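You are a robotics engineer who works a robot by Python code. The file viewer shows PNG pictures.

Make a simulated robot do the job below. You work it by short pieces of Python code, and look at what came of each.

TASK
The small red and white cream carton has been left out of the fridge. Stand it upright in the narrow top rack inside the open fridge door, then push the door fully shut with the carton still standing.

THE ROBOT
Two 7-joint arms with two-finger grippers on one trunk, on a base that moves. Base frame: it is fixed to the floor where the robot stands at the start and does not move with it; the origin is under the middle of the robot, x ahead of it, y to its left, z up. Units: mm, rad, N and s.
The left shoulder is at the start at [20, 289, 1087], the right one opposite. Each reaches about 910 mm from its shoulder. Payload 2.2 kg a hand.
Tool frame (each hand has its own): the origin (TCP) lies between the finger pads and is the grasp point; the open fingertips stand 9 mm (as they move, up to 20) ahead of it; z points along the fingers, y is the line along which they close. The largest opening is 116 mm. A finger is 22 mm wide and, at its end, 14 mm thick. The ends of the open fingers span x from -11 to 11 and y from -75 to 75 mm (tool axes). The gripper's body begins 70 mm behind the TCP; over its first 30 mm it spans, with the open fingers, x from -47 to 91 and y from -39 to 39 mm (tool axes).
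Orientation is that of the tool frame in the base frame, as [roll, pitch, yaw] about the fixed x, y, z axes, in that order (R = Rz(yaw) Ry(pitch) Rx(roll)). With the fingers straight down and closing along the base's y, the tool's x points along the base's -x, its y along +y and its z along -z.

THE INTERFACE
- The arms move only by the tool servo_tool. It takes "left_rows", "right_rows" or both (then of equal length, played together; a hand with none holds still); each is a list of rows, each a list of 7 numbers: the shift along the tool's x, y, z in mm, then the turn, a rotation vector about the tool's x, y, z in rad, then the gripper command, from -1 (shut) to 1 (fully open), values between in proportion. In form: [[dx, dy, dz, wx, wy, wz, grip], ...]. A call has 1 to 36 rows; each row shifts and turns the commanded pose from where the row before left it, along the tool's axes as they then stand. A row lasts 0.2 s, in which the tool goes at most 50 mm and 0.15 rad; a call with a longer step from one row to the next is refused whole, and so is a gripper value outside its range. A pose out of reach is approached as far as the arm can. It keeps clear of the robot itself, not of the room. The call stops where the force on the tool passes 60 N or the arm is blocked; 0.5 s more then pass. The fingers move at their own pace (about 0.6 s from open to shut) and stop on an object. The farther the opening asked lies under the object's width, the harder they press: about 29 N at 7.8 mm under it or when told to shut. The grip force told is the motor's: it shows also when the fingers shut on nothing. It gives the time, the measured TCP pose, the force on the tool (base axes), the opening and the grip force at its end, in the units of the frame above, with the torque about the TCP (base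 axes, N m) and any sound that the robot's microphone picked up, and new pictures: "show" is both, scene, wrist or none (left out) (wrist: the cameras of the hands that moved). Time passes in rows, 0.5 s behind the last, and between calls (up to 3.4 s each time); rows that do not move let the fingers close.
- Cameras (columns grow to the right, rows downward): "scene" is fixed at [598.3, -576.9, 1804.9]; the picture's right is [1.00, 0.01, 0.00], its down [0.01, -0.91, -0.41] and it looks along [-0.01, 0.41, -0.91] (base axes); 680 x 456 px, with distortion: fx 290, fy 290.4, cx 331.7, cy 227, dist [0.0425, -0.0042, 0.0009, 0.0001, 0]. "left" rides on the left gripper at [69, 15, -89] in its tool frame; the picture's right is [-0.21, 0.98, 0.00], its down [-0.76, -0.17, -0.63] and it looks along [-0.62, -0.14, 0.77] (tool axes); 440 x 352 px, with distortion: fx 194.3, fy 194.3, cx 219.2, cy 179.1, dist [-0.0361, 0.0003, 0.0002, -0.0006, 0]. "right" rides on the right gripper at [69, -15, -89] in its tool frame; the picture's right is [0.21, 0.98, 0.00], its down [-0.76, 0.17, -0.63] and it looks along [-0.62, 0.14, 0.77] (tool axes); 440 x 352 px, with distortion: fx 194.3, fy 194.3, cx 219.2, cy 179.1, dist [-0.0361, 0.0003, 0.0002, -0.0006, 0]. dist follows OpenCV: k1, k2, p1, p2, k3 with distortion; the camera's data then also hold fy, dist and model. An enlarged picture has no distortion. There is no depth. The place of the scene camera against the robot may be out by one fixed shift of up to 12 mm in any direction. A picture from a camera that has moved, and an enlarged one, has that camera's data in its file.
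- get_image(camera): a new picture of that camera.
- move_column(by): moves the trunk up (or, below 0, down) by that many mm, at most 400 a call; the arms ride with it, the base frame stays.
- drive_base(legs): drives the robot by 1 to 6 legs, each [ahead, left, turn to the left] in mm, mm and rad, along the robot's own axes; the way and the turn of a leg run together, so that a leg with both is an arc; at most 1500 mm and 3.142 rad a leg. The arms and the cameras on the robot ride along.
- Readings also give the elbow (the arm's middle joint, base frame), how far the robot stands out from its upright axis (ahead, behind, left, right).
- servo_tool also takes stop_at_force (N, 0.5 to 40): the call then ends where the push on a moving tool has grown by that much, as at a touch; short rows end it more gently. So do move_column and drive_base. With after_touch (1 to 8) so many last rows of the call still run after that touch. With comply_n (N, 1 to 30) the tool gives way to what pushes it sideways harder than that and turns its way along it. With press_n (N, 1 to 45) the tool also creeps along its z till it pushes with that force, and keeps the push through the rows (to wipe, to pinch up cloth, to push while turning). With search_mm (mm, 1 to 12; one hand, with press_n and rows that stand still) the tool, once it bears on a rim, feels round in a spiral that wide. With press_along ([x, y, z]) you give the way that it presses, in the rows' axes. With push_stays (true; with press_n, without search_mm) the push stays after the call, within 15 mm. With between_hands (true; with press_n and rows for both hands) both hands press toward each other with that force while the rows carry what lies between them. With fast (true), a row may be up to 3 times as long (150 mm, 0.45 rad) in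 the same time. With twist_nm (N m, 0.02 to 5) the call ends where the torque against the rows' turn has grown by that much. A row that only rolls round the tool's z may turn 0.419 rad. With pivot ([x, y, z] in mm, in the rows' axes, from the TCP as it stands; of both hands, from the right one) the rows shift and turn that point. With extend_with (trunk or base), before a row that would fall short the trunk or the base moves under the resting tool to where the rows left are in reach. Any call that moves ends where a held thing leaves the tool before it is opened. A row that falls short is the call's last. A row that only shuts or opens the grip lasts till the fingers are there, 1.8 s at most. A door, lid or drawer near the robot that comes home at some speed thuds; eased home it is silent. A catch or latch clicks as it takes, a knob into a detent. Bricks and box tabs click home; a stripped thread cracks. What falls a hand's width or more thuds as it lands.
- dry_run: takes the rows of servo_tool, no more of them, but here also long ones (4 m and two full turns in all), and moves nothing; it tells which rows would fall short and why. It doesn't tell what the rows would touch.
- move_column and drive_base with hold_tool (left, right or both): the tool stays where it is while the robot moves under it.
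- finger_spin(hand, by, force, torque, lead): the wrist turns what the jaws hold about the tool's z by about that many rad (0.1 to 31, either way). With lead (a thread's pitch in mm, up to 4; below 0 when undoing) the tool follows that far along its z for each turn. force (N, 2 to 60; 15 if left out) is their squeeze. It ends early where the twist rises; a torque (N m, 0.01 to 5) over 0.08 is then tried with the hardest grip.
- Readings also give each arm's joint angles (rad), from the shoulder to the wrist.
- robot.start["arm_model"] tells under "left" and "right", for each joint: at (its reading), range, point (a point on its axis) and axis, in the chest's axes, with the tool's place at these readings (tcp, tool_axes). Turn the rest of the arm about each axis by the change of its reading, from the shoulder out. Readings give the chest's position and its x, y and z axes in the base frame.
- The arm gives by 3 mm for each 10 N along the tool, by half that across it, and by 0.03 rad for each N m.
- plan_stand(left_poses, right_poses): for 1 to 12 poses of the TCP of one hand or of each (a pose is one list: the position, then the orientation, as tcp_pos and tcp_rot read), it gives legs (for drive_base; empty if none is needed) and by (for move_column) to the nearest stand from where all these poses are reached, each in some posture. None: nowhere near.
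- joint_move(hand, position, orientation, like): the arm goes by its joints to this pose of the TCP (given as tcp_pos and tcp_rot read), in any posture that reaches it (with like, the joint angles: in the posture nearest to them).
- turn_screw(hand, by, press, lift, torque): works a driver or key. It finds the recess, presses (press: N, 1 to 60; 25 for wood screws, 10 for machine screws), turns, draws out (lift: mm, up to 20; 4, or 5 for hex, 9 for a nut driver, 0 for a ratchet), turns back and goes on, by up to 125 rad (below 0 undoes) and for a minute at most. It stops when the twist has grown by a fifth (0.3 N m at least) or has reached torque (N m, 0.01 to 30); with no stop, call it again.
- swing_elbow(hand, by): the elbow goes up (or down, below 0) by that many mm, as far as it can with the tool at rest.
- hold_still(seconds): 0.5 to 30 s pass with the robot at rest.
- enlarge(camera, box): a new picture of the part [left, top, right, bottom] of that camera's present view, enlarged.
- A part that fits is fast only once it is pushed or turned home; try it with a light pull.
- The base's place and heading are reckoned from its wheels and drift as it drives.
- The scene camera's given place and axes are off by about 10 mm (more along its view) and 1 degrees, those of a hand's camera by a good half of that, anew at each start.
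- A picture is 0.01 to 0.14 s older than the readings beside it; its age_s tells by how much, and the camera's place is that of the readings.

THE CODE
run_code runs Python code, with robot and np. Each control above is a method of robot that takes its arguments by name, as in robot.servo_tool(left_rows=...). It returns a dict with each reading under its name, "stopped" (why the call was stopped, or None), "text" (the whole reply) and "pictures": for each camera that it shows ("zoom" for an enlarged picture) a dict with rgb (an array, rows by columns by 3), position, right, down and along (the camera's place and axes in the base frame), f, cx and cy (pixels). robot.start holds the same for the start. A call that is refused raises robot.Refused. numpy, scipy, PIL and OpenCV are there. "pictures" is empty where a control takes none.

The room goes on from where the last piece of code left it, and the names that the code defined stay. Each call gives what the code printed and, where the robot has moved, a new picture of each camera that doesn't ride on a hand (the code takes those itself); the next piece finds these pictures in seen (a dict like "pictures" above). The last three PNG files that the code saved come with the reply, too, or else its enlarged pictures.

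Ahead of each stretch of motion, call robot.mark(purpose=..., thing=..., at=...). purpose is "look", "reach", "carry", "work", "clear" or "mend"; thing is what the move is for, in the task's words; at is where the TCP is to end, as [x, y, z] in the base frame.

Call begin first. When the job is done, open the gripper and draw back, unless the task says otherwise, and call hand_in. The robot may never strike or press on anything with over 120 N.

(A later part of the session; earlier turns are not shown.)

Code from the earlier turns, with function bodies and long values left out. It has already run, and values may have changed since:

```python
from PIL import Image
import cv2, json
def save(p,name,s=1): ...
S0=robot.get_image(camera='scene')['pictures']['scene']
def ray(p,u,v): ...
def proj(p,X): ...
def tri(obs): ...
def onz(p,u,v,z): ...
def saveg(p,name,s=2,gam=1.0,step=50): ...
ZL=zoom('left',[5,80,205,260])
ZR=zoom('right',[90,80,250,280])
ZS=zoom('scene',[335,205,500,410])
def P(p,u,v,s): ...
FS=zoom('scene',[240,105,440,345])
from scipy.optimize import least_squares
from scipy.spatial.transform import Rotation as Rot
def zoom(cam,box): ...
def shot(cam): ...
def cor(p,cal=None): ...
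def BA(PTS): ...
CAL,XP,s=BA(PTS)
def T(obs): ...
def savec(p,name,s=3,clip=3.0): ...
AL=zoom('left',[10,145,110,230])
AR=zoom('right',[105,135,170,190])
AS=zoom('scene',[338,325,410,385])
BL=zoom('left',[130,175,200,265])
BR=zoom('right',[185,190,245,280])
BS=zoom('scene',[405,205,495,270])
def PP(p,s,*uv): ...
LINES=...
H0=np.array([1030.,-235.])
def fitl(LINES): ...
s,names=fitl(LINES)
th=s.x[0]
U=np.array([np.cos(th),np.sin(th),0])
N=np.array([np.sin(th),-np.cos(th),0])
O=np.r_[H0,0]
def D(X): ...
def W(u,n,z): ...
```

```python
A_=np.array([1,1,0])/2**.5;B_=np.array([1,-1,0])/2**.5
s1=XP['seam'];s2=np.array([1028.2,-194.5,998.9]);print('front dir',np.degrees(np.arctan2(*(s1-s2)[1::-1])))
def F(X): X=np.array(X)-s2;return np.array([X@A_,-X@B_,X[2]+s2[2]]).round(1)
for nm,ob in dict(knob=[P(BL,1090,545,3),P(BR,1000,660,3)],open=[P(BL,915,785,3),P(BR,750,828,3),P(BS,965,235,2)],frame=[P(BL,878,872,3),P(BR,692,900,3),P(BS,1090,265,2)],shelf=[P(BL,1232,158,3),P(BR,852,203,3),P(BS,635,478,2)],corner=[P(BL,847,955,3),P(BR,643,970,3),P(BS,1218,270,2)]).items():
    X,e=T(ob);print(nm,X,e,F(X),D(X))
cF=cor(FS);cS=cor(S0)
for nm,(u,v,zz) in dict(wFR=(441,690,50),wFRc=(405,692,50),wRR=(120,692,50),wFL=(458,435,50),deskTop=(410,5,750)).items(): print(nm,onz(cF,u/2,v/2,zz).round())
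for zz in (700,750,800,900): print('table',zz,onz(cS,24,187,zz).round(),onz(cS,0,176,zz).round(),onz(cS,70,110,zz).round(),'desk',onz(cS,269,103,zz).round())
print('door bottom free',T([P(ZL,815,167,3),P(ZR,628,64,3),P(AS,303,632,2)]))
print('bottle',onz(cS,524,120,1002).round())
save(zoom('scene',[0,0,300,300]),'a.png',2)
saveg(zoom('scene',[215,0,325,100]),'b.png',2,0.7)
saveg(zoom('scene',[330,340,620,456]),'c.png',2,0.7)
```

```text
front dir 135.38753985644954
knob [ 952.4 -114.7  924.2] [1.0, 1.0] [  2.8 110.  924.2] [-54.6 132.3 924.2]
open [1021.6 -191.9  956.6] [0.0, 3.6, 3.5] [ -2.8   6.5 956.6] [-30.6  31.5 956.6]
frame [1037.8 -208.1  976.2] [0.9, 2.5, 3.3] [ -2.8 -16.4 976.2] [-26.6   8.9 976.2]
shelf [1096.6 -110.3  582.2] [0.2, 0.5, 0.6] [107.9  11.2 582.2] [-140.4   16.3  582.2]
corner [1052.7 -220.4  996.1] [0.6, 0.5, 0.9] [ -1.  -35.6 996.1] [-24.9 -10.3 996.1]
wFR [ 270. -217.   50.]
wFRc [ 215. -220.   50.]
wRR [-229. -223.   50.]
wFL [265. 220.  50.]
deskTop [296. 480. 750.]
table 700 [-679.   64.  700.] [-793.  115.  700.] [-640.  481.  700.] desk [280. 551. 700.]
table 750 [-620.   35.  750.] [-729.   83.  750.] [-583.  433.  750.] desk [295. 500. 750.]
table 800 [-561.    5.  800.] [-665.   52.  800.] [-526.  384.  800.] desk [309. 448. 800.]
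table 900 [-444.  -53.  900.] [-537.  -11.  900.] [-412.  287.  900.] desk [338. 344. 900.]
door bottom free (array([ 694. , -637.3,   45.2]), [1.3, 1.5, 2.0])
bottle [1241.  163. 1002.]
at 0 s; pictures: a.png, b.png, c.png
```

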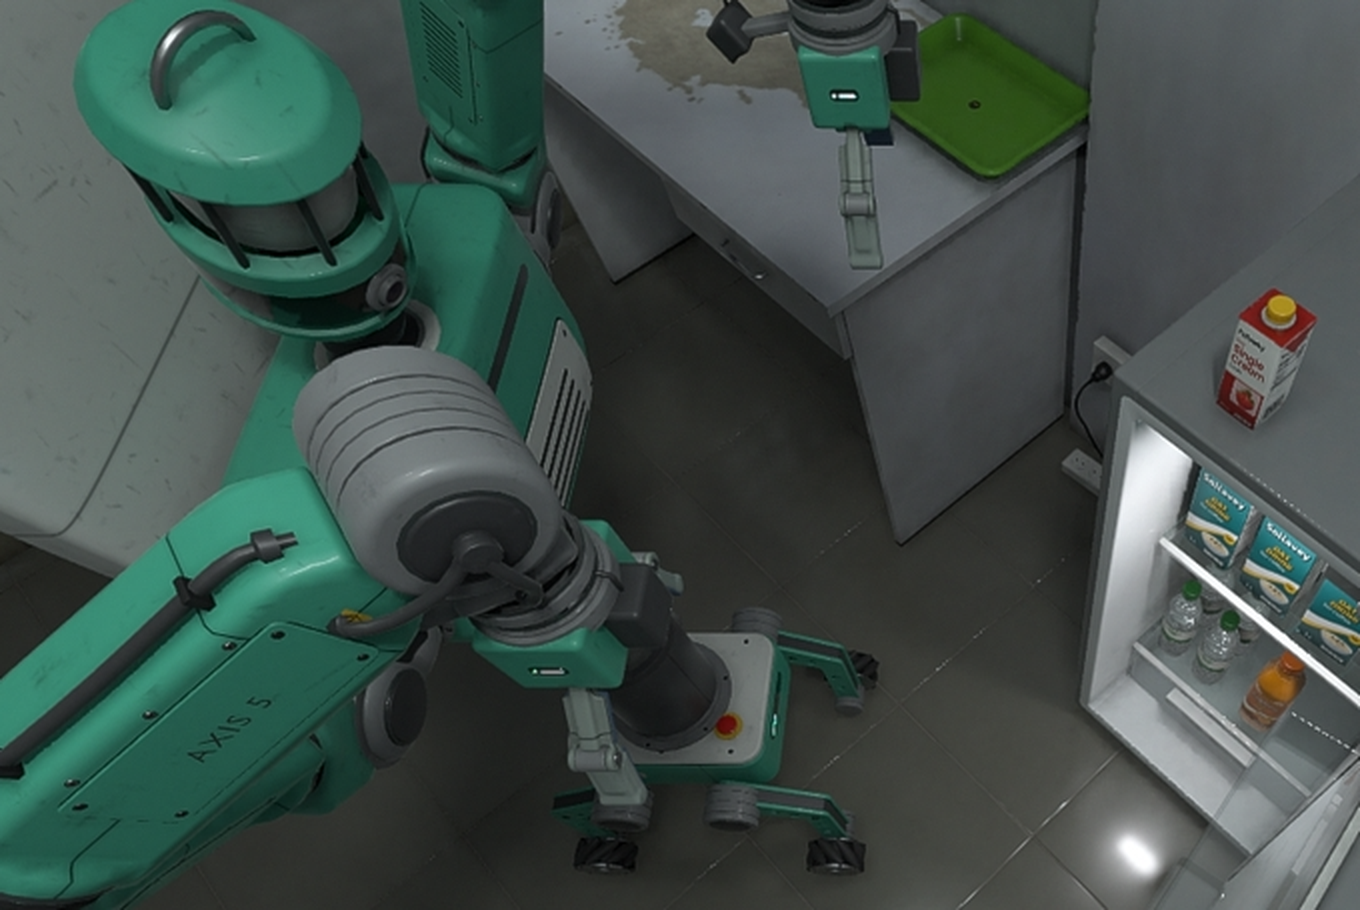

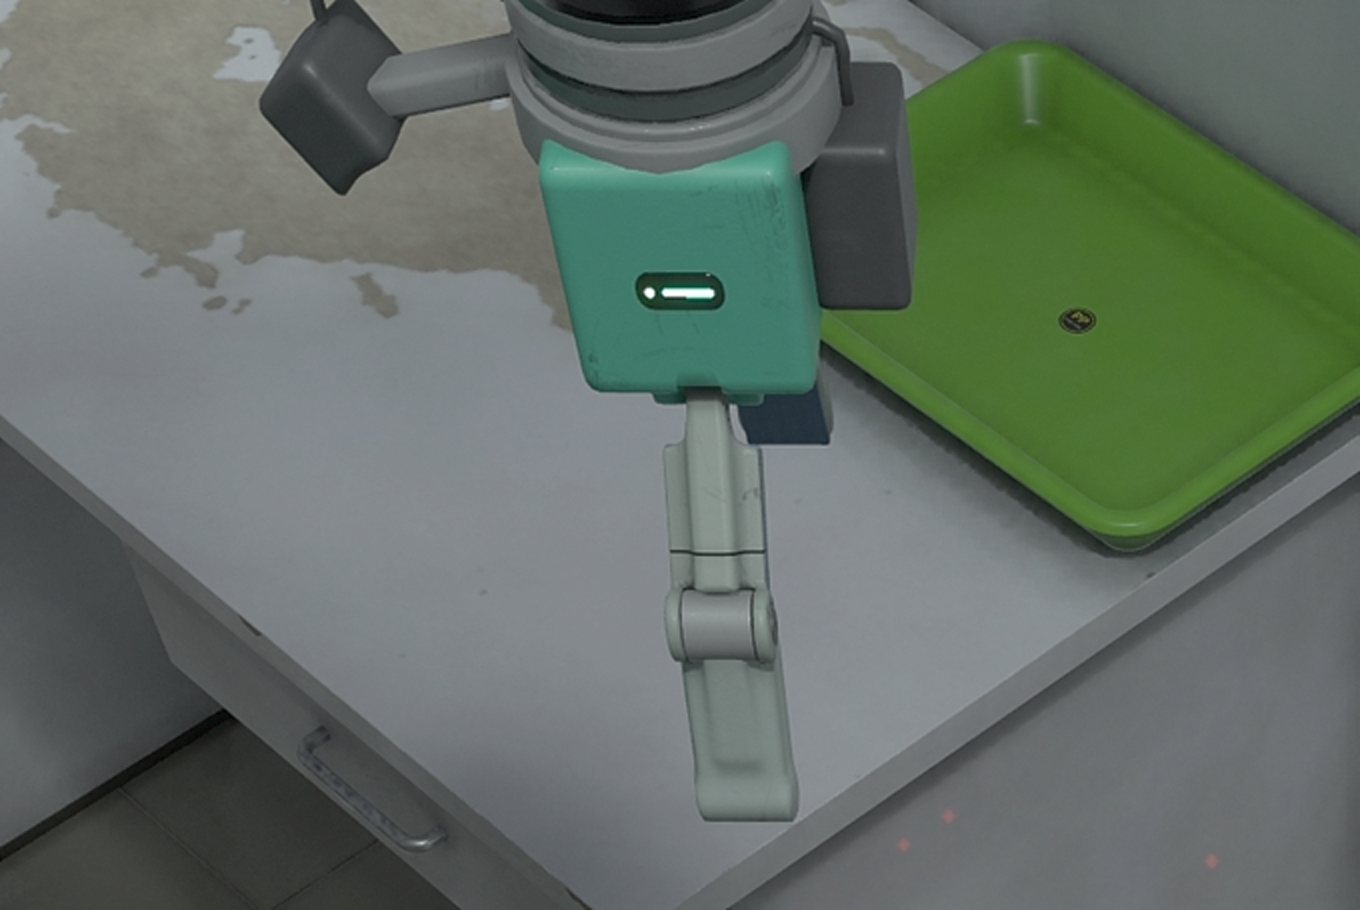

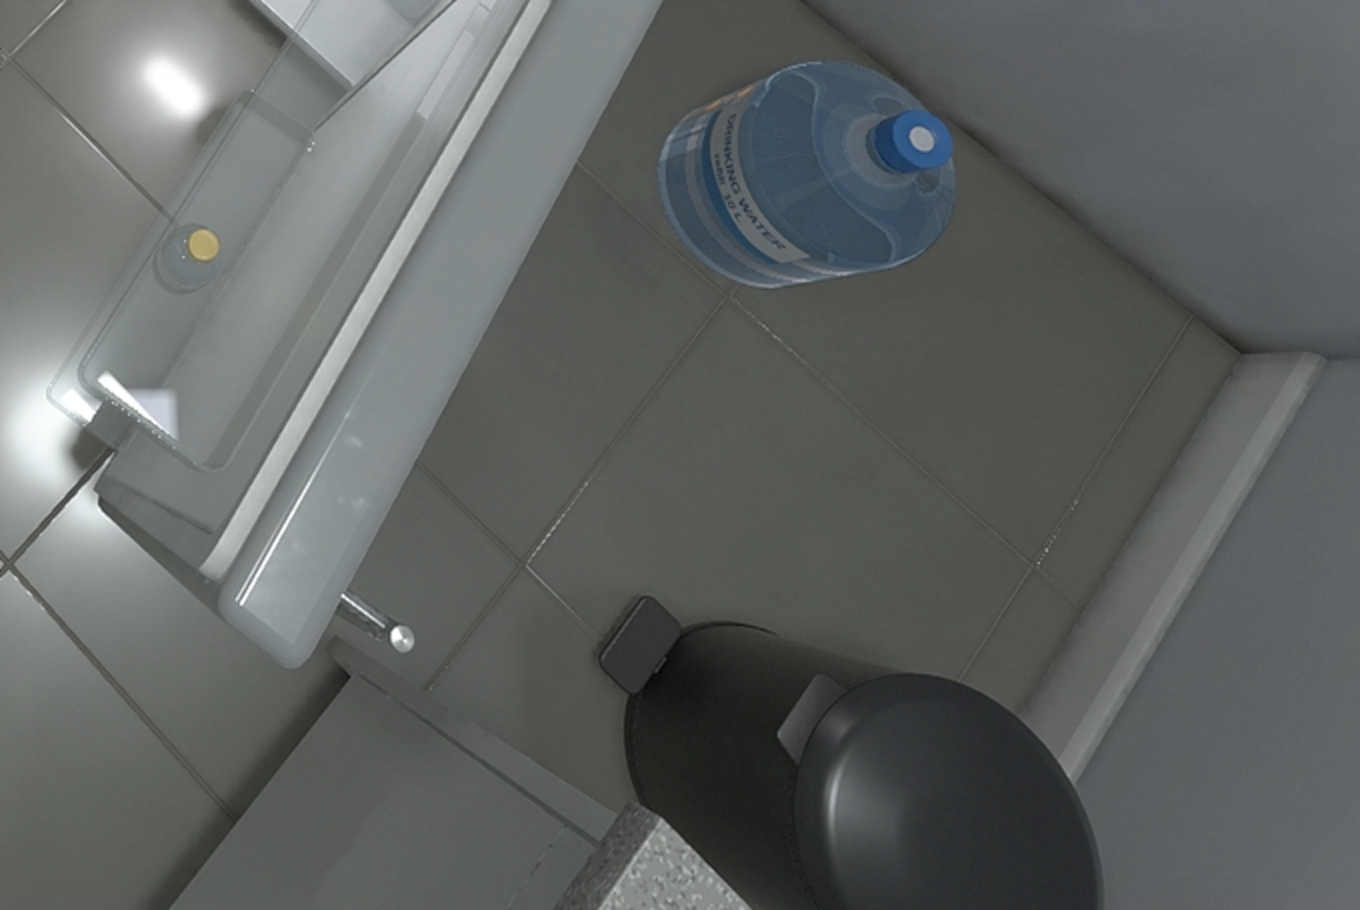

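```python
X,e=T([P(BL,1245,405,3),P(BR,1187,570,3)]);print('housing',F(X),e)
zz=X[2]
for u,v in [(857,683),(1187,570),(1215,580)]: print(F(onz(cor(BR),*P(BR,u,v,3)[1:],zz)))
# hinge
thc=np.radians(135.3);Uc=np.array([np.cos(thc),np.sin(thc),0]);Nc=np.array([np.sin(thc),-np.cos(thc),0])
mid=(s1+s2)/2; pc=(mid-3.5*Nc)[:2]; po=W(270.5,50,0)[:2]
ang=thc-(th+2*np.pi);R2=np.array([[np.cos(ang),-np.sin(ang)],[np.sin(ang),np.cos(ang)]])
HG=np.linalg.solve(np.eye(2)-R2,pc-R2@po);print('hinge',HG,D(np.r_[HG,0]),np.degrees(ang))
AM=robot.start['arm_model']
def fk(h,q,full=False):
    m=AM[h];Rm=np.eye(3);t=np.zeros(3);pts=[]
    for i in range(7):
        a=np.array(m['axis'][i]);a=a/np.linalg.norm(a);p=np.array(m['point'][i])
        pts.append(Rm@p+t)
        Ri=Rot.from_rotvec(a*(q[i]-m['at'][i])).as_matrix()
        t=t+Rm@(p-Ri@p);Rm=Rm@Ri
    out=(Rm@np.array(m['tcp'])+t,Rm@np.array(m['tool_axes']).T)
    return out+(np.array(pts),) if full else out
def Rz(a): return Rot.from_euler('z',a).as_matrix()
def ori(head,tilt):
    return Rz(np.radians(head))@Rot.from_euler('y',-np.radians(tilt)).as_matrix()@np.diag([-1.,1,-1])
def ik(h,pos,R,base,q0,cz=1084.5):
    Rb=Rz(base[2]);p=Rb.T@(np.array(pos)-[base[0],base[1],cz]);Rl=Rb.T@R
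    rg=np.array(AM[h]['range'])
    def res(q):
        a,b=fk(h,q);return np.r_[(a-p),300*Rot.from_matrix(Rl.T@b).as_rotvec(),3*(q-q0),40*np.maximum(0,rg[:,0]+.2-q),40*np.maximum(0,q-rg[:,1]+.2)]
    s=least_squares(res,np.clip(q0,rg[:,0]+1e-3,rg[:,1]-1e-3),bounds=(rg[:,0],rg[:,1]))
    el=Rb@fk(h,s.x,True)[2][3]+[base[0],base[1],cz]
    return s.x,np.linalg.norm(s.fun[:6]),el
def door_pt(u,n,z,a): 
    h=np.r_[HG,0];return h+Rz(-np.radians(a))@(W(u,n,z)-h)
keys=[([827,102,1100],ori(45,30)),([740,-50,1150],ori(20,30)),(W(385,105,1000),ori(-34.7,30)),(W(385,100,900),ori(-34.7,30)),(W(385,110,1050),ori(-34.7,20)),(W(400,-60,1050),ori(-10,0)),(W(400,-60,965),ori(-10,0))]
for base in ([70,-110,np.radians(40)],[100,-100,np.radians(30)],[40,-130,np.radians(45)]):
    q=np.array(AM['right']['at']);print(base)
    for pos,R in keys:
        q,e,el=ik('right',pos,R,base,q);print(np.round(pos),q.round(2),round(e,1),el.round())
    print('clear',[round(np.linalg.norm((Rz(base[2])@[x,y,0])[:2]+base[:2]-HG)) for x,y in[(275,-225),(275,225),(-275,-225)]])
```

```text
housing [ 19.6 176.4 904.5] [0.2, 0.2]
[ 18.7  44.5 904.5]
[ 19.4 176.6 904.5]
[ 30.2 182.3 904.5]
hinge [1013.828  -246.7575] [18.9  6.6  0. ] -99.96265910233292
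[70, -110, np.float64(0.6981317007977318)]
[ 827  102 1100] [ 2.25  0.47  0.77  1.11 -1.01 -1.01  0.33] 0.0 [ 569. -254. 1281.]
[ 740  -50 1150] [ 2.77  0.65  0.52  1.72 -1.18 -1.1   0.99] 0.1 [ 502. -392. 1356.]
[ 724. -492. 1000.] [ 2.84  0.22 -1.02  2.11 -0.06 -0.19  0.37] 0.5 [ 425. -322. 1416.]
[ 728. -494.  900.] [ 2.66  0.4  -0.95  2.13 -0.03  0.07  0.39] 0.0 [ 498. -337. 1368.]
[ 720. -489. 1050.] [ 2.78  0.13 -1.14  1.95  0.35 -0.6  -0.03] 0.1 [ 420. -286. 1416.]
[ 851. -598. 1050.] [ 2.53  0.78 -1.05  0.79  0.21 -1.43 -0.36] 0.2 [ 557. -432. 1276.]
[ 851. -598.  965.] [ 2.46  0.81 -0.99  0.93  0.22 -1.23 -0.38] 0.0 [ 569. -433. 1256.]
clear [605, 1003, 1032]
[100, -100, np.float64(0.5235987755982988)]
[ 827  102 1100] [ 2.18  0.25  0.86  0.98 -0.93 -1.01  0.27] 0.1 [ 556. -245. 1275.]
[ 740  -50 1150] [ 2.69  0.43  0.57  1.65 -1.01 -0.98  0.91] 0.1 [ 472. -372. 1380.]
[ 724. -492. 1000.] [ 2.81  0.17 -0.78  2.1  -0.32 -0.22  0.67] 0.3 [ 415. -343. 1416.]
[ 728. -494.  900.] [ 2.56  0.26 -0.75  2.12 -0.28  0.06  0.7 ] 0.0 [ 494. -333. 1365.]
[ 720. -489. 1050.] [ 2.78  0.07 -0.9   1.94  0.24 -0.59  0.12] 0.1 [ 407. -311. 1418.]
[ 851. -598. 1050.] [ 2.42  0.66 -0.78  0.79  0.14 -1.42 -0.29] 0.2 [ 549. -450. 1278.]
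[ 851. -598.  965.] [ 2.35  0.69 -0.73  0.93  0.16 -1.22 -0.31] 0.0 [ 560. -450. 1258.]
clear [570, 922, 1056]
[40, -130, np.float64(0.7853981633974483)]
[ 827  102 1100] [ 2.24  0.53  0.74  1.04 -1.   -1.03  0.29] 0.1 [ 560. -248. 1272.]
[ 740  -50 1150] [ 2.77  0.74  0.5   1.68 -1.24 -1.17  0.99] 0.1 [ 508. -395. 1338.]
[ 724. -492. 1000.] [ 2.83  0.26 -1.09  2.07 -0.03 -0.21  0.35] 0.5 [ 420. -321. 1411.]
[ 728. -494.  900.] [ 2.68  0.44 -1.02  2.09 -0.01  0.05  0.37] 0.0 [ 491. -337. 1364.]
[ 720. -489. 1050.] [ 2.78  0.18 -1.2   1.91  0.34 -0.61  0.  ] 0.1 [ 415. -290. 1413.]
[ 851. -598. 1050.] [ 2.56  0.87 -1.11  0.69  0.21 -1.48 -0.34] 0.3 [ 553. -439. 1259.]
[ 851. -598.  965.] [ 2.5   0.9  -1.05  0.84  0.22 -1.27 -0.35] 0.0 [ 563. -437. 1242.]
clear [639, 1050, 1037]
at 0 s; pictures: none, as the robot has not moved
```

```python
base=[65,-105,0.68]
q=np.array(AM['right']['at']);ok=True
keys2=keys[:5]+[(W(400,-60,1050),ori(-34.7,0))]+[(door_pt(400,-27,970,a),ori(-34.7-a,0)) for a in (0,25,50,75,100)]
for pos,R in keys2:
    q,e,el=ik('right',pos,R,base,q);print(np.round(pos),q.round(2),round(e,1),el.round());ok&=e<3
if ok:
    robot.mark(purpose='reach',thing='cream carton',at=[565,-153,1269])
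    r=robot.drive_base(legs=[[27,-123,0.68]]);print(r['text'])
    R1=shot('right');L1=shot('left');saveg(R1,'a.png',2,.7);saveg(L1,'b.png',2,.7)
```

```text
[ 827  102 1100] [ 2.23  0.45  0.78  1.07 -0.99 -1.01  0.3 ] 0.1 [ 562. -249. 1277.]
[ 740  -50 1150] [ 2.77  0.61  0.49  1.69 -1.13 -1.06  0.95] 0.1 [ 488. -384. 1362.]
[ 724. -492. 1000.] [ 2.83  0.23 -0.99  2.08 -0.1  -0.2   0.41] 0.5 [ 421. -324. 1413.]
[ 728. -494.  900.] [ 2.65  0.4  -0.93  2.1  -0.07  0.05  0.43] 0.0 [ 493. -336. 1365.]
[ 720. -489. 1050.] [ 2.78  0.15 -1.1   1.92  0.31 -0.61  0.01] 0.1 [ 416. -292. 1415.]
[ 851. -598. 1050.] [ 2.46  0.79 -1.04  0.71  0.27 -1.47  0.06] 0.3 [ 558. -431. 1261.]
[ 824. -579.  970.] [ 2.48  0.71 -1.03  1.09  0.28 -1.17  0.02] 0.0 [ 552. -409. 1282.]
[ 702. -468.  970.] [ 2.58  0.27 -1.1   1.83  0.5  -0.88  0.3 ] 0.1 [ 487. -291. 1369.]
[ 637. -315.  970.] [ 2.53 -0.14 -0.96  2.14  0.77 -0.88  0.77] 0.0 [ 414. -155. 1374.]
[ 644. -150.  970.] [ 2.61 -0.21 -0.51  2.    0.58 -0.84  1.81] 0.1 [ 376. -140. 1383.]
[719.  -2. 970.] [ 2.36 -0.21 -0.39  1.45  0.49 -1.05  2.62] 0.1 [ 429.  -96. 1322.]
clock: 2.3
left_tcp_pos: [386.4, 244.1, 1280.8]
left_tcp_rot: [-3.141, -0.002, -2.446]
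left_wrist_force: [0.0, -0.3, 0.7]
left_ft_torque: [0.01, 0.0, 0.0]
left_width: 114.4
left_finger_force: 0.0
left_joint angles: [2.752, -0.136, 0.524, 1.012, -0.08, -1.723, 0.522]
left_elbow: [58.7, 185.2, 1405.6]
right_tcp_pos: [563.6, -142.7, 1269.3]
right_tcp_rot: [3.141, -0.002, -2.444]
right_wrist_force: [-0.2, 0.4, 0.0]
right_ft_torque: [0.01, -0.01, -0.01]
right_width: 114.1
right_finger_force: 0.0
right_joint angles: [2.965, 0.749, 0.789, 1.655, -0.675, -1.864, 0.642]
right_elbow: [466.7, -446.4, 1358.7]
trunk travel left (down, up): [-230.0, 260.0]
robot x, y, heading: [65.8, -102.5, 0.691]
stands out: [523.0, 314.0, 351.0, 608.0]
chest position: [67.5, -103.0, 1085.7]
chest axes: [[0.7681, 0.6404, -0.0028], [-0.6403, 0.7681, 0.0026], [0.0038, -0.0002, 1.0]]
at 2 s; pictures: scene, a.png, b.png
```

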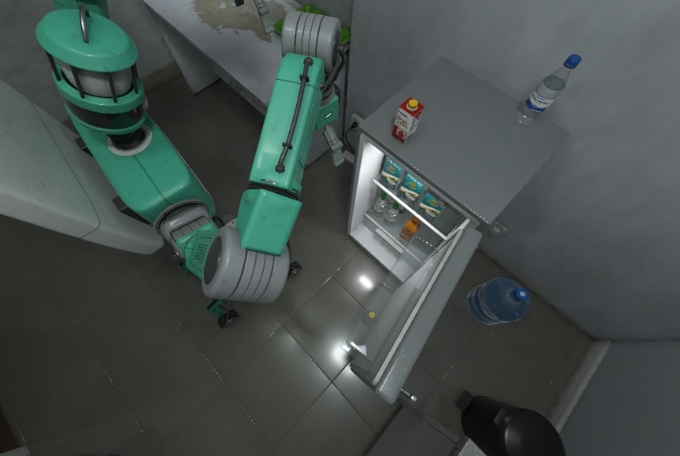

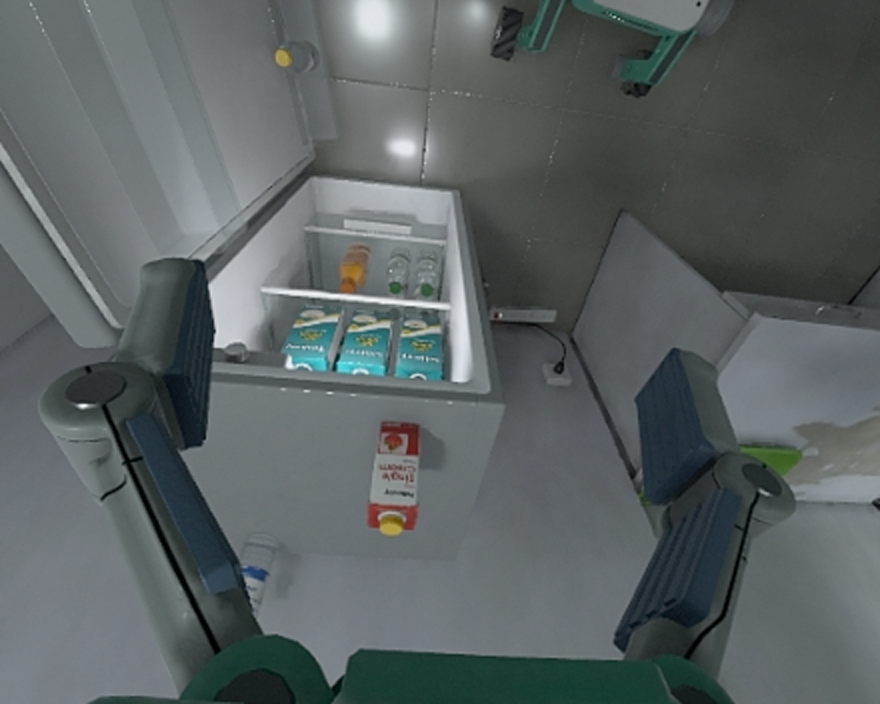

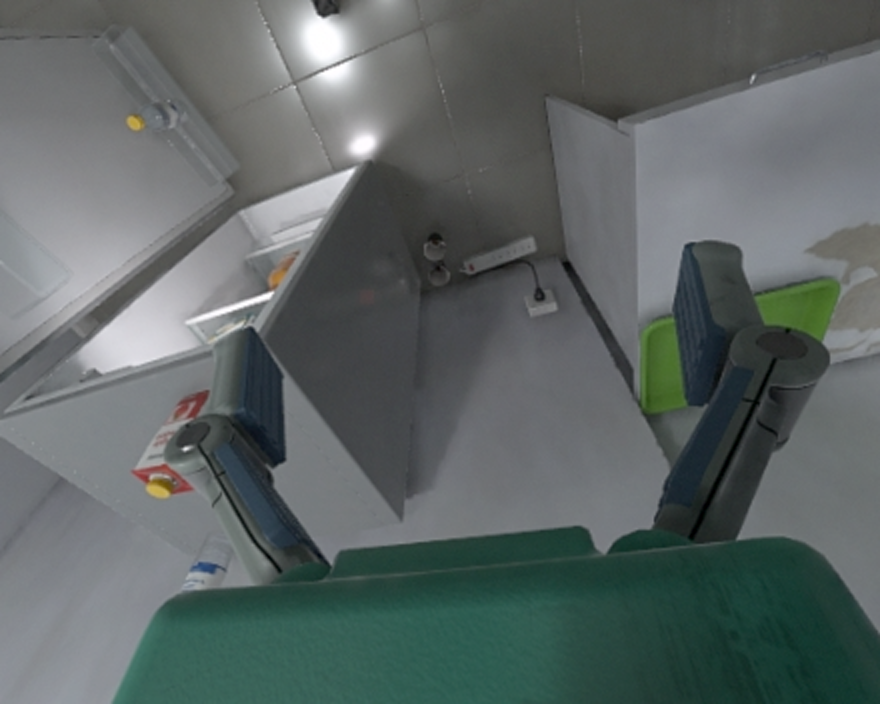

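```python
def over(p,name,pts={},lines=[],s=3,gam=.7):
    a=(255*(p['rgb']/255.)**gam).astype(np.uint8);a=cv2.resize(a,None,fx=s,fy=s,interpolation=cv2.INTER_CUBIC);c=cor(p)
    f=lambda X:tuple(int(round(t)) for t in (proj(c,X)+.5)*s-.5)
    vis=lambda X:(np.array(X)-c['position'])@c['along']>10
    for n,X in pts.items():
        if vis(X):
            uv=f(X)
            if 0<=uv[0]<a.shape[1] and 0<=uv[1]<a.shape[0]:
                cv2.drawMarker(a,uv,(0,255,255),cv2.MARKER_CROSS,10,1);cv2.putText(a,n,(uv[0]+8,uv[1]-8),0,.45,(0,255,255));print(name,n,uv)
    for X,Y in lines:
        for t in np.linspace(0,1,25):
            Z=np.array(X)*(1-t)+np.array(Y)*t
            if vis(Z): cv2.circle(a,f(Z),1,(255,0,255),-1)
    Image.fromarray(a).save(name)
C1=zoom('right',[160,190,260,275]);G1=zoom('right',[125,10,325,175]);G1L=zoom('left',[50,25,290,260])
over(C1,'a.png',XP);over(G1,'b.png',XP);over(G1L,'c.png',XP)
```

```text
a.png cbl (636, 277)
a.png cbr (401, 255)
a.png ctl (616, 782)
a.png ctr (324, 763)
a.png ctbl (593, 919)
a.png cap (457, 921)
a.png seam (993, 159)
b.png T1 (592, 245)
b.png T3 (1007, 307)
b.png T4 (896, 714)
b.png g1 (578, 874)
b.png g2 (483, 865)
b.png or (333, 864)
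b.png ye (129, 129)
b.png desk (1182, 622)
c.png T1 (569, 95)
c.png T4 (938, 306)
c.png g1 (676, 506)
c.png g2 (616, 525)
c.png or (526, 562)
c.png ye (210, 173)
c.png cbl (394, 765)
c.png cbr (326, 782)
c.png ctl (286, 928)
c.png ctr (205, 945)
c.png ctbl (357, 980)
c.png cap (265, 988)
c.png seam (449, 684)
c.png desk (1113, 131)
at 2 s; pictures: a.png, b.png, c.png
```

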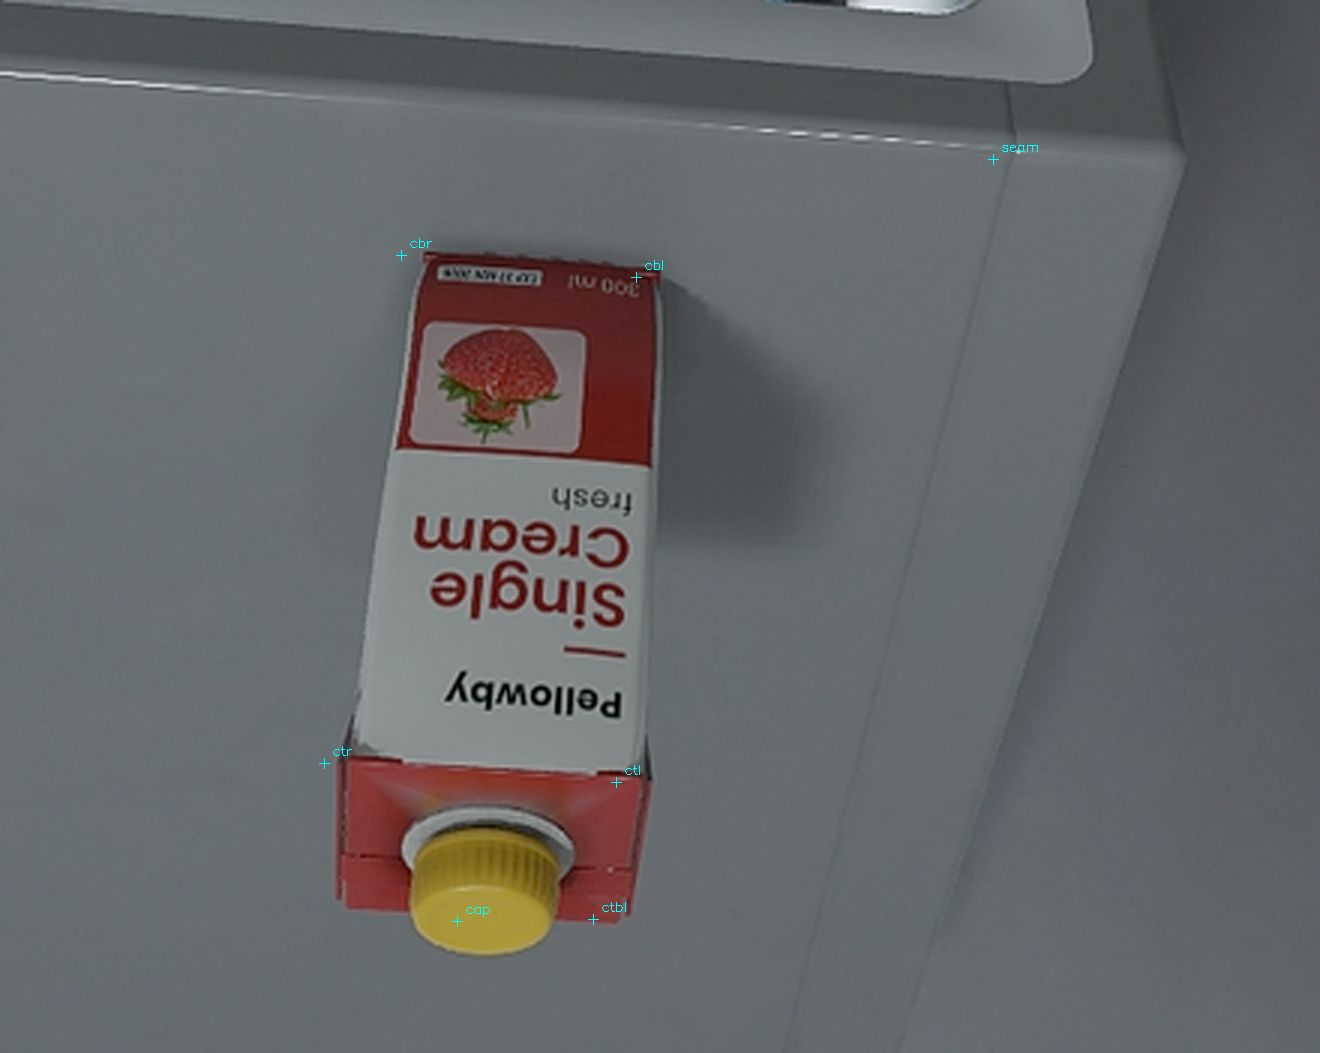

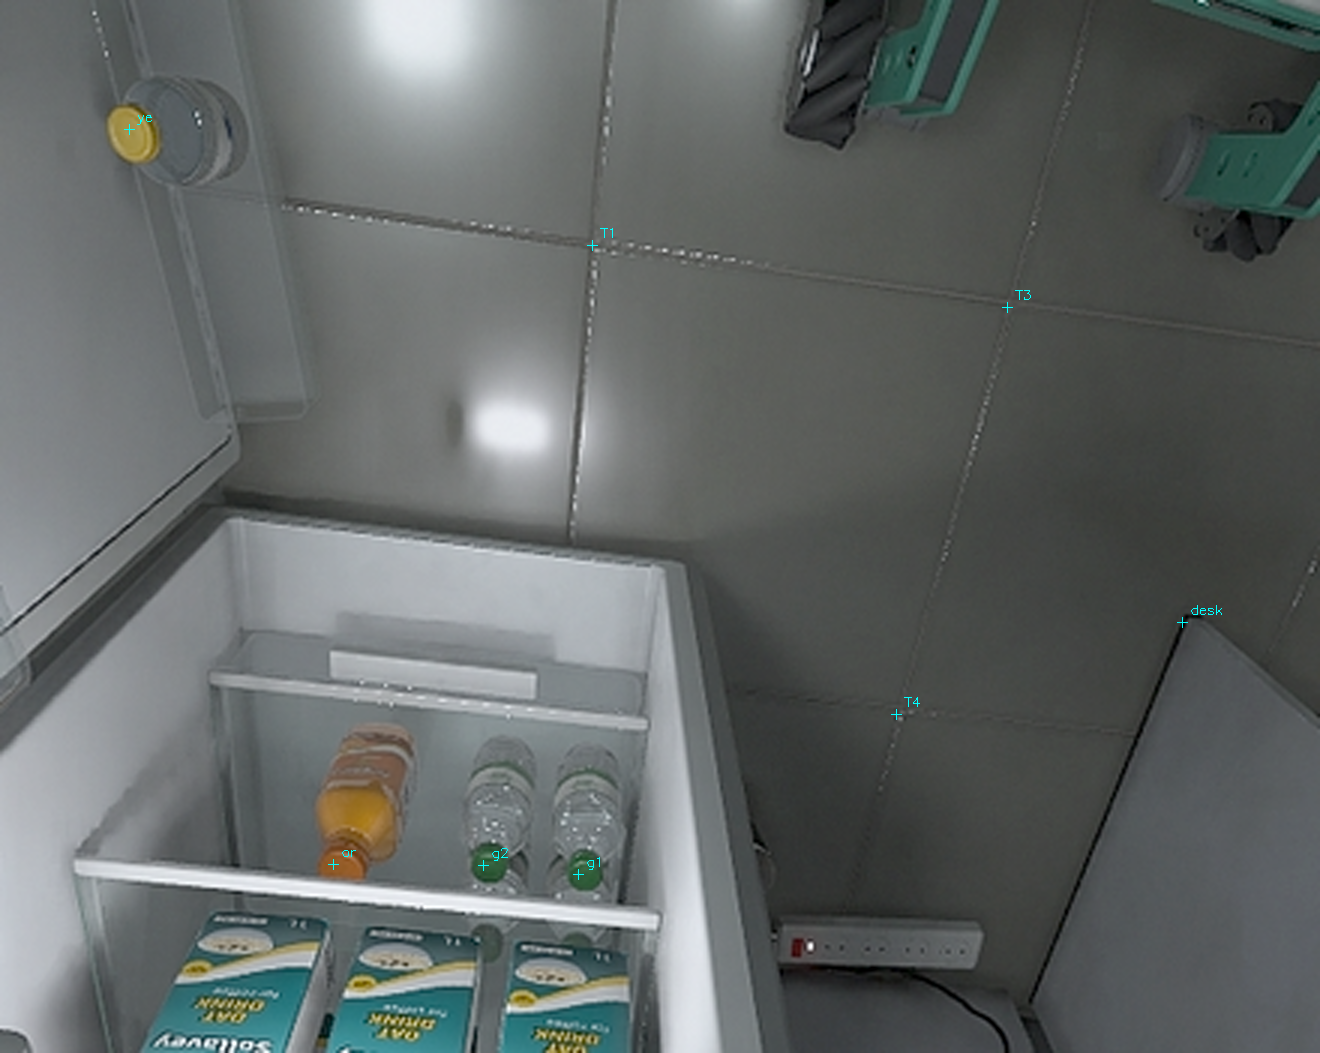

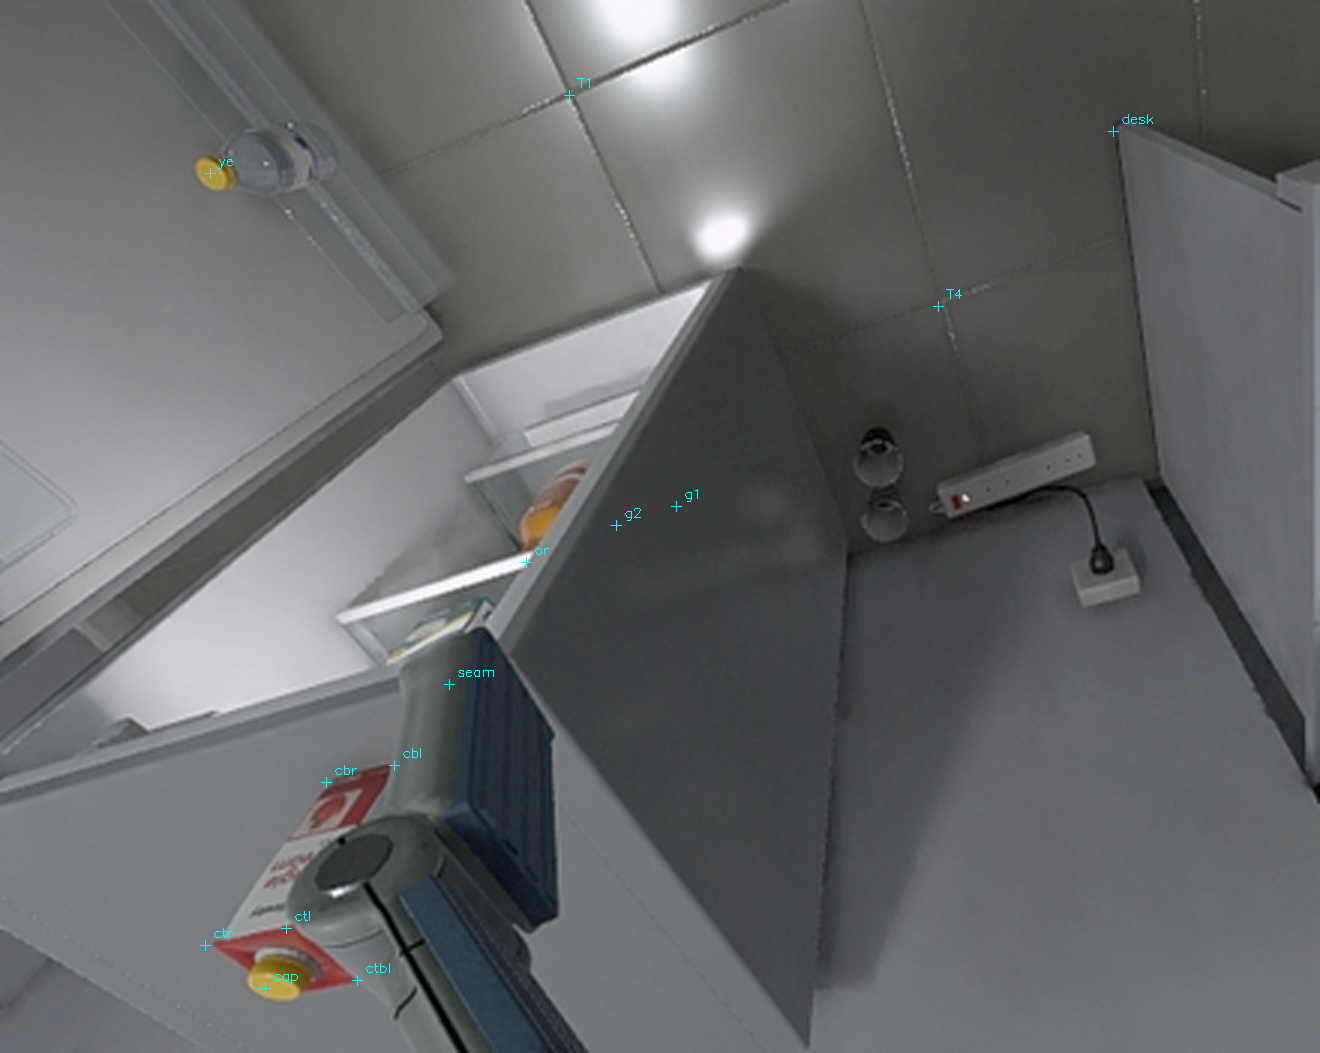

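```python
from scipy.interpolate import CubicSpline, PchipInterpolator
def pose(r,h='right'): return np.array(r[h+'_tcp_pos'],float),Rot.from_euler('xyz',r[h+'_tcp_rot']).as_matrix()
def G(w): return float(np.clip(w/58-1,-1,1))
def torows(p0,R0,poses,grips):
    rows=[]
    for (p,R),g in zip(poses,grips):
        rows.append([*map(float,R0.T@(p-p0)),*map(float,Rot.from_matrix(R0.T@R).as_rotvec()),float(g)]);p0,R0=p,R
    a=np.array(rows);print('rows',len(rows),'max step',np.linalg.norm(a[:,:3],axis=1).max().round(1),np.linalg.norm(a[:,3:6],axis=1).max().round(3))
    return rows
def ease(n,k=.25):
    t=(np.arange(n)+.5)/n;v=np.minimum(1,np.minimum(t/k,(1-t)/k))+.08;return np.cumsum(v)/v.sum()
def bez(cp,s):
    cp=[np.array(c,float) for c in cp]
    while len(cp)>1: cp=[a*(1-s)+b*s for a,b in zip(cp[:-1],cp[1:])]
    return cp[0]
def sl(Ra,Rb,s): return Ra@Rot.from_rotvec(Rot.from_matrix(Ra.T@Rb).as_rotvec()*float(np.clip(s,0,1))).as_matrix()
p0,Ra=pose(r);Rg=ori(45,30);Gp=np.array([823,106,1093.])
pre=Gp-Rg[:,2]*85
ss=ease(11)
rows=torows(p0,Ra,[(bez([p0,pre-Rg[:,2]*70,pre],s),sl(Ra,Rg,s)) for s in ss],[G(114-20*s) for s in ss])
d=robot.dry_run(right_rows=rows);print(d['text'])
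robot.mark(purpose='reach',thing='cream carton',at=Gp.tolist())
r=robot.servo_tool(right_rows=rows);print(r['text'],pre)
R2_=shot('right');over(R2_,'a.png',{k:XP[k] for k in XP if k[0]=='c' or k=='seam'})
S2=zoom('scene',[350,50,460,160]);over(S2,'b.png',{'tcp':pose(r)[0]},s=2)
```

```text
rows 11 max step 53.7 0.063
every row is in reach
Traceback (most recent call last):
  File "code14", line 23, in <module>
    r=robot.servo_tool(right_rows=rows);print(r['text'],pre)
Refused: row 3 steps farther than a row can; nothing moved
at 2 s; pictures: scene
```

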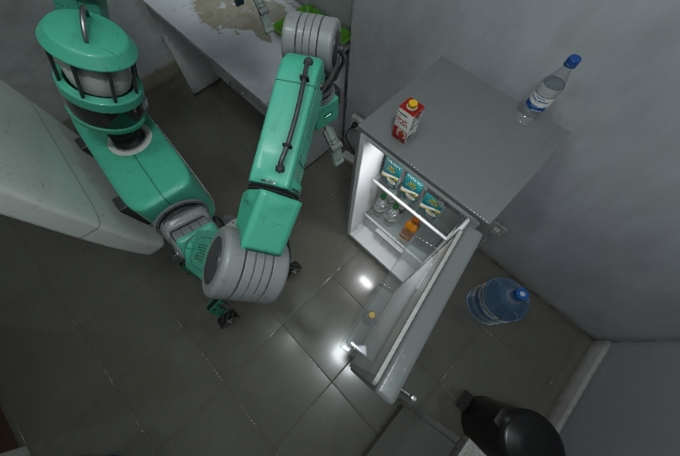

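```python
ss=ease(13)
rows=torows(p0,Ra,[(bez([p0,pre-Rg[:,2]*70,pre],s),sl(Ra,Rg,s)) for s in ss],[G(114-20*s) for s in ss])
robot.mark(purpose='reach',thing='cream carton',at=Gp.tolist())
r=robot.servo_tool(right_rows=rows);print(r['text'],pre)
R2_=shot('right');over(R2_,'a.png',{k:XP[k] for k in XP if k[0]=='c' or k=='seam'})
S2=zoom('scene',[350,50,460,160]);over(S2,'b.png',{'tcp':pose(r)[0]},s=2)
```

```text
rows 13 max step 47.3 0.053
clock: 6.1
left_tcp_pos: [387.8, 242.2, 1279.8]
left_tcp_rot: [3.14, -0.002, -2.446]
left_wrist_force: [-0.2, 0.4, 0.7]
left_ft_torque: [0.01, 0.03, 0.01]
left_width: 114.4
left_finger_force: 0.1
left_joint angles: [2.754, -0.141, 0.525, 1.009, -0.079, -1.726, 0.524]
left_elbow: [62.5, 182.4, 1411.4]
right_tcp_pos: [790.0, 74.8, 1167.8]
right_tcp_rot: [3.137, 0.528, -2.359]
right_wrist_force: [0.7, 0.1, 0.7]
right_ft_torque: [-0.02, 0.02, 0.01]
right_width: 93.6
right_finger_force: 0.1
right_joint angles: [2.426, 0.534, 0.803, 1.237, -1.023, -1.115, 0.382]
right_elbow: [546.7, -295.5, 1318.0]
right joints allow a turn about the tool's z of: [3.665, -3.316]
trunk travel left (down, up): [-230.0, 260.0]
robot x, y, heading: [65.8, -102.7, 0.691]
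stands out: [695.0, 313.0, 351.0, 540.0]
chest position: [68.2, -102.4, 1084.6]
chest axes: [[0.7686, 0.6397, -0.004], [-0.6397, 0.7686, 0.002], [0.0043, 0.001, 1.0]] [ 792.948    75.948  1166.6122]
a.png cbl (756, 113)
a.png cbr (602, 70)
a.png ctl (745, 420)
a.png ctr (533, 378)
a.png ctbl (694, 500)
a.png cap (621, 495)
a.png seam (1046, 29)
b.png tcp (668, 425)
at 6 s; pictures: scene, a.png, b.png
```

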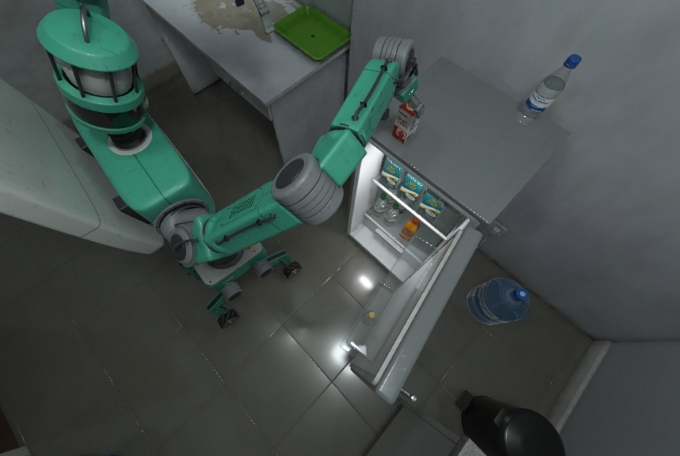

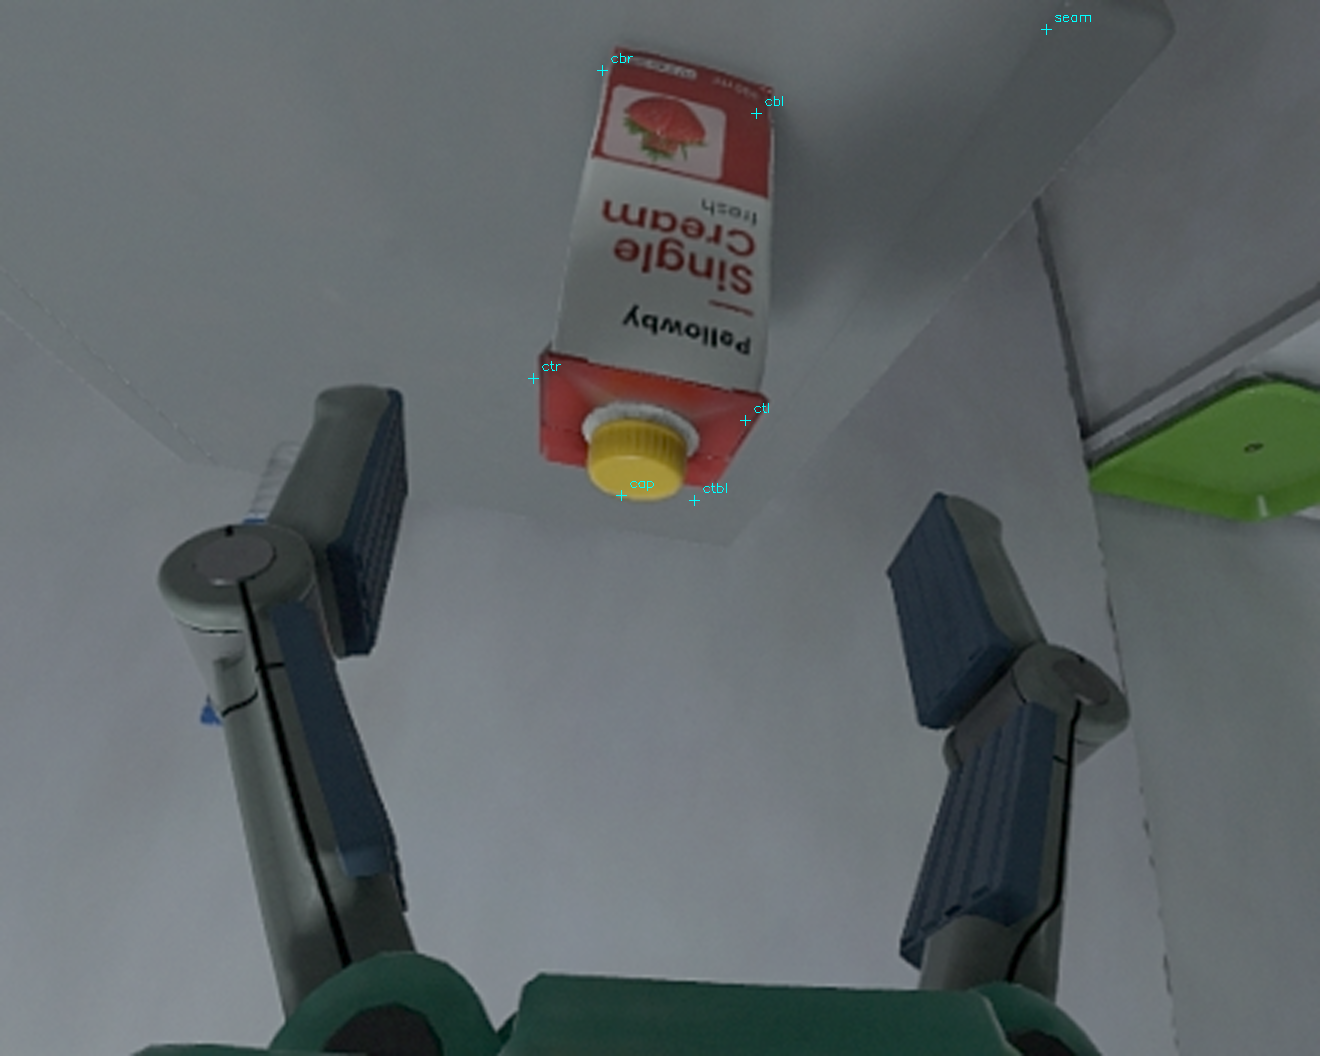

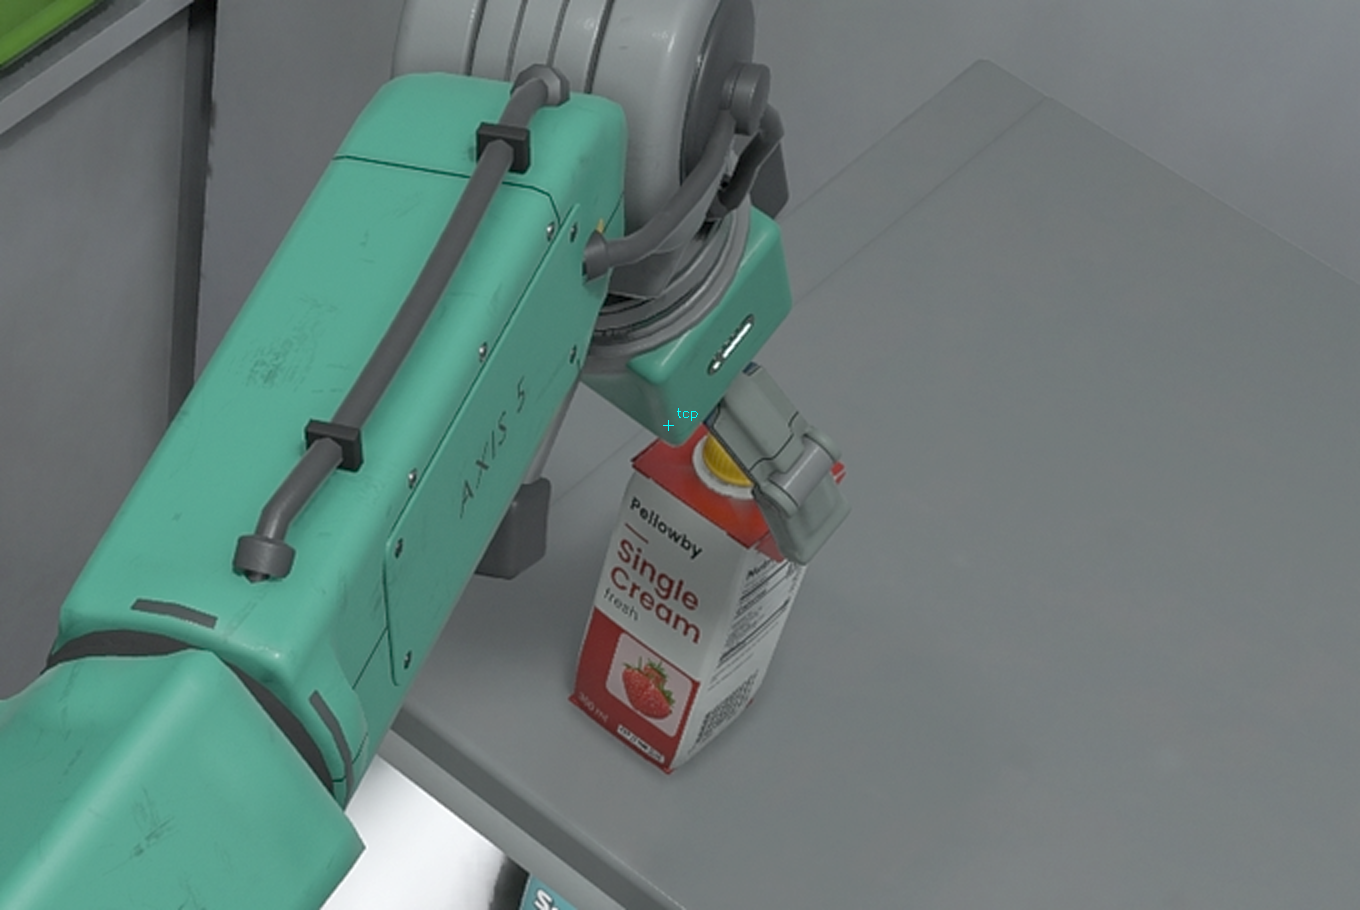

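```python
NEW={'cbl':[P(C1,660,271,3),P(R2_,773,88,3)],'cbr':[P(C1,423,254,3),P(R2_,615,48,3)],'ctl':[P(C1,648,778,3),P(R2_,766,399,3)],'ctr':[P(C1,345,757,3),P(R2_,545,353,3),P(G1L,213,941,3)],'cap':[P(C1,485,918,3),P(R2_,636,476,3),P(G1L,275,984,3)],'ctbl':[P(C1,620,922,3),P(R2_,716,487,3)]}
for k,o in NEW.items():
    X,e=T(o[:2]);print(k,X,e,(X-XP[k]).round(1),'raw',tri(o[:2]))
p0,Ra=pose(r)
for cam in (cor(R2_),R2_):
    s=least_squares(lambda t:np.concatenate([proj(cam,XP[k]+t)-o[1][1:] for k,o in NEW.items()]),np.zeros(3));print(s.x,s.fun.round(1))
    for uv in [(402,392),(937,494)]:
        o,d=ray(cam,*P(R2_,*uv,3)[1:]);o=Ra.T@(o-p0);d=Ra.T@d;print('tip',(o+d*(10-o[0])/d[0]).round(1))
```

```text
cbl [ 779.7   94.6 1011.4] [1.8, 1.8] [-11.1  -7.3   8.5] raw (array([ 776.8,   89.9, 1021.1]), [1.7, 1.7])
cbr [ 814.7   58.6 1013.3] [0.8, 0.8] [-13.   -6.3  11.1] raw (array([ 810.6,   54.5, 1023.6]), [0.3, 0.3])
ctl [ 782.6  101.  1124. ] [2.5, 2.5] [-7.2 -1.2 -0.5] raw (array([ 778. ,   94.6, 1132.3]), [3.4, 3.4])
ctr [ 797.4   42.9 1143.9] [0.0, 0.0] [-29.9 -21.7  19.7] raw (array([ 784.9,   32.7, 1157.6]), [0.7, 0.7])
cap [ 834.9  116.9 1126.8] [2.6, 2.6] [  8.3  15.6 -12.5] raw (array([ 829. ,  110.6, 1134.7]), [3.8, 3.8])
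ctbl [ 816.8  135.6 1125.6] [2.8, 2.8] [-10.5  -4.    2.2] raw (array([ 813.5,  131.4, 1131.8]), [4.0, 4.0])
[-7.2361 -2.7829 -2.4422] [-0.   0.5  0.2 -1.1  0.2 -0.1  1.2  0.2  0.2  0.8 -2.4 -0.4]
tip [ 10.  -55.2  19.8]
tip [10.  59.3 20. ]
[-8.6717 -3.8451  0.5615] [ 0.4  0.5  0.6 -1.1 -0.1 -0.   1.   0.2  0.   0.7 -2.5 -0.5]
tip [ 10.  -54.9  16.4]
tip [10.  60.3 17. ]
at 6 s; pictures: none, as the robot has not moved
```

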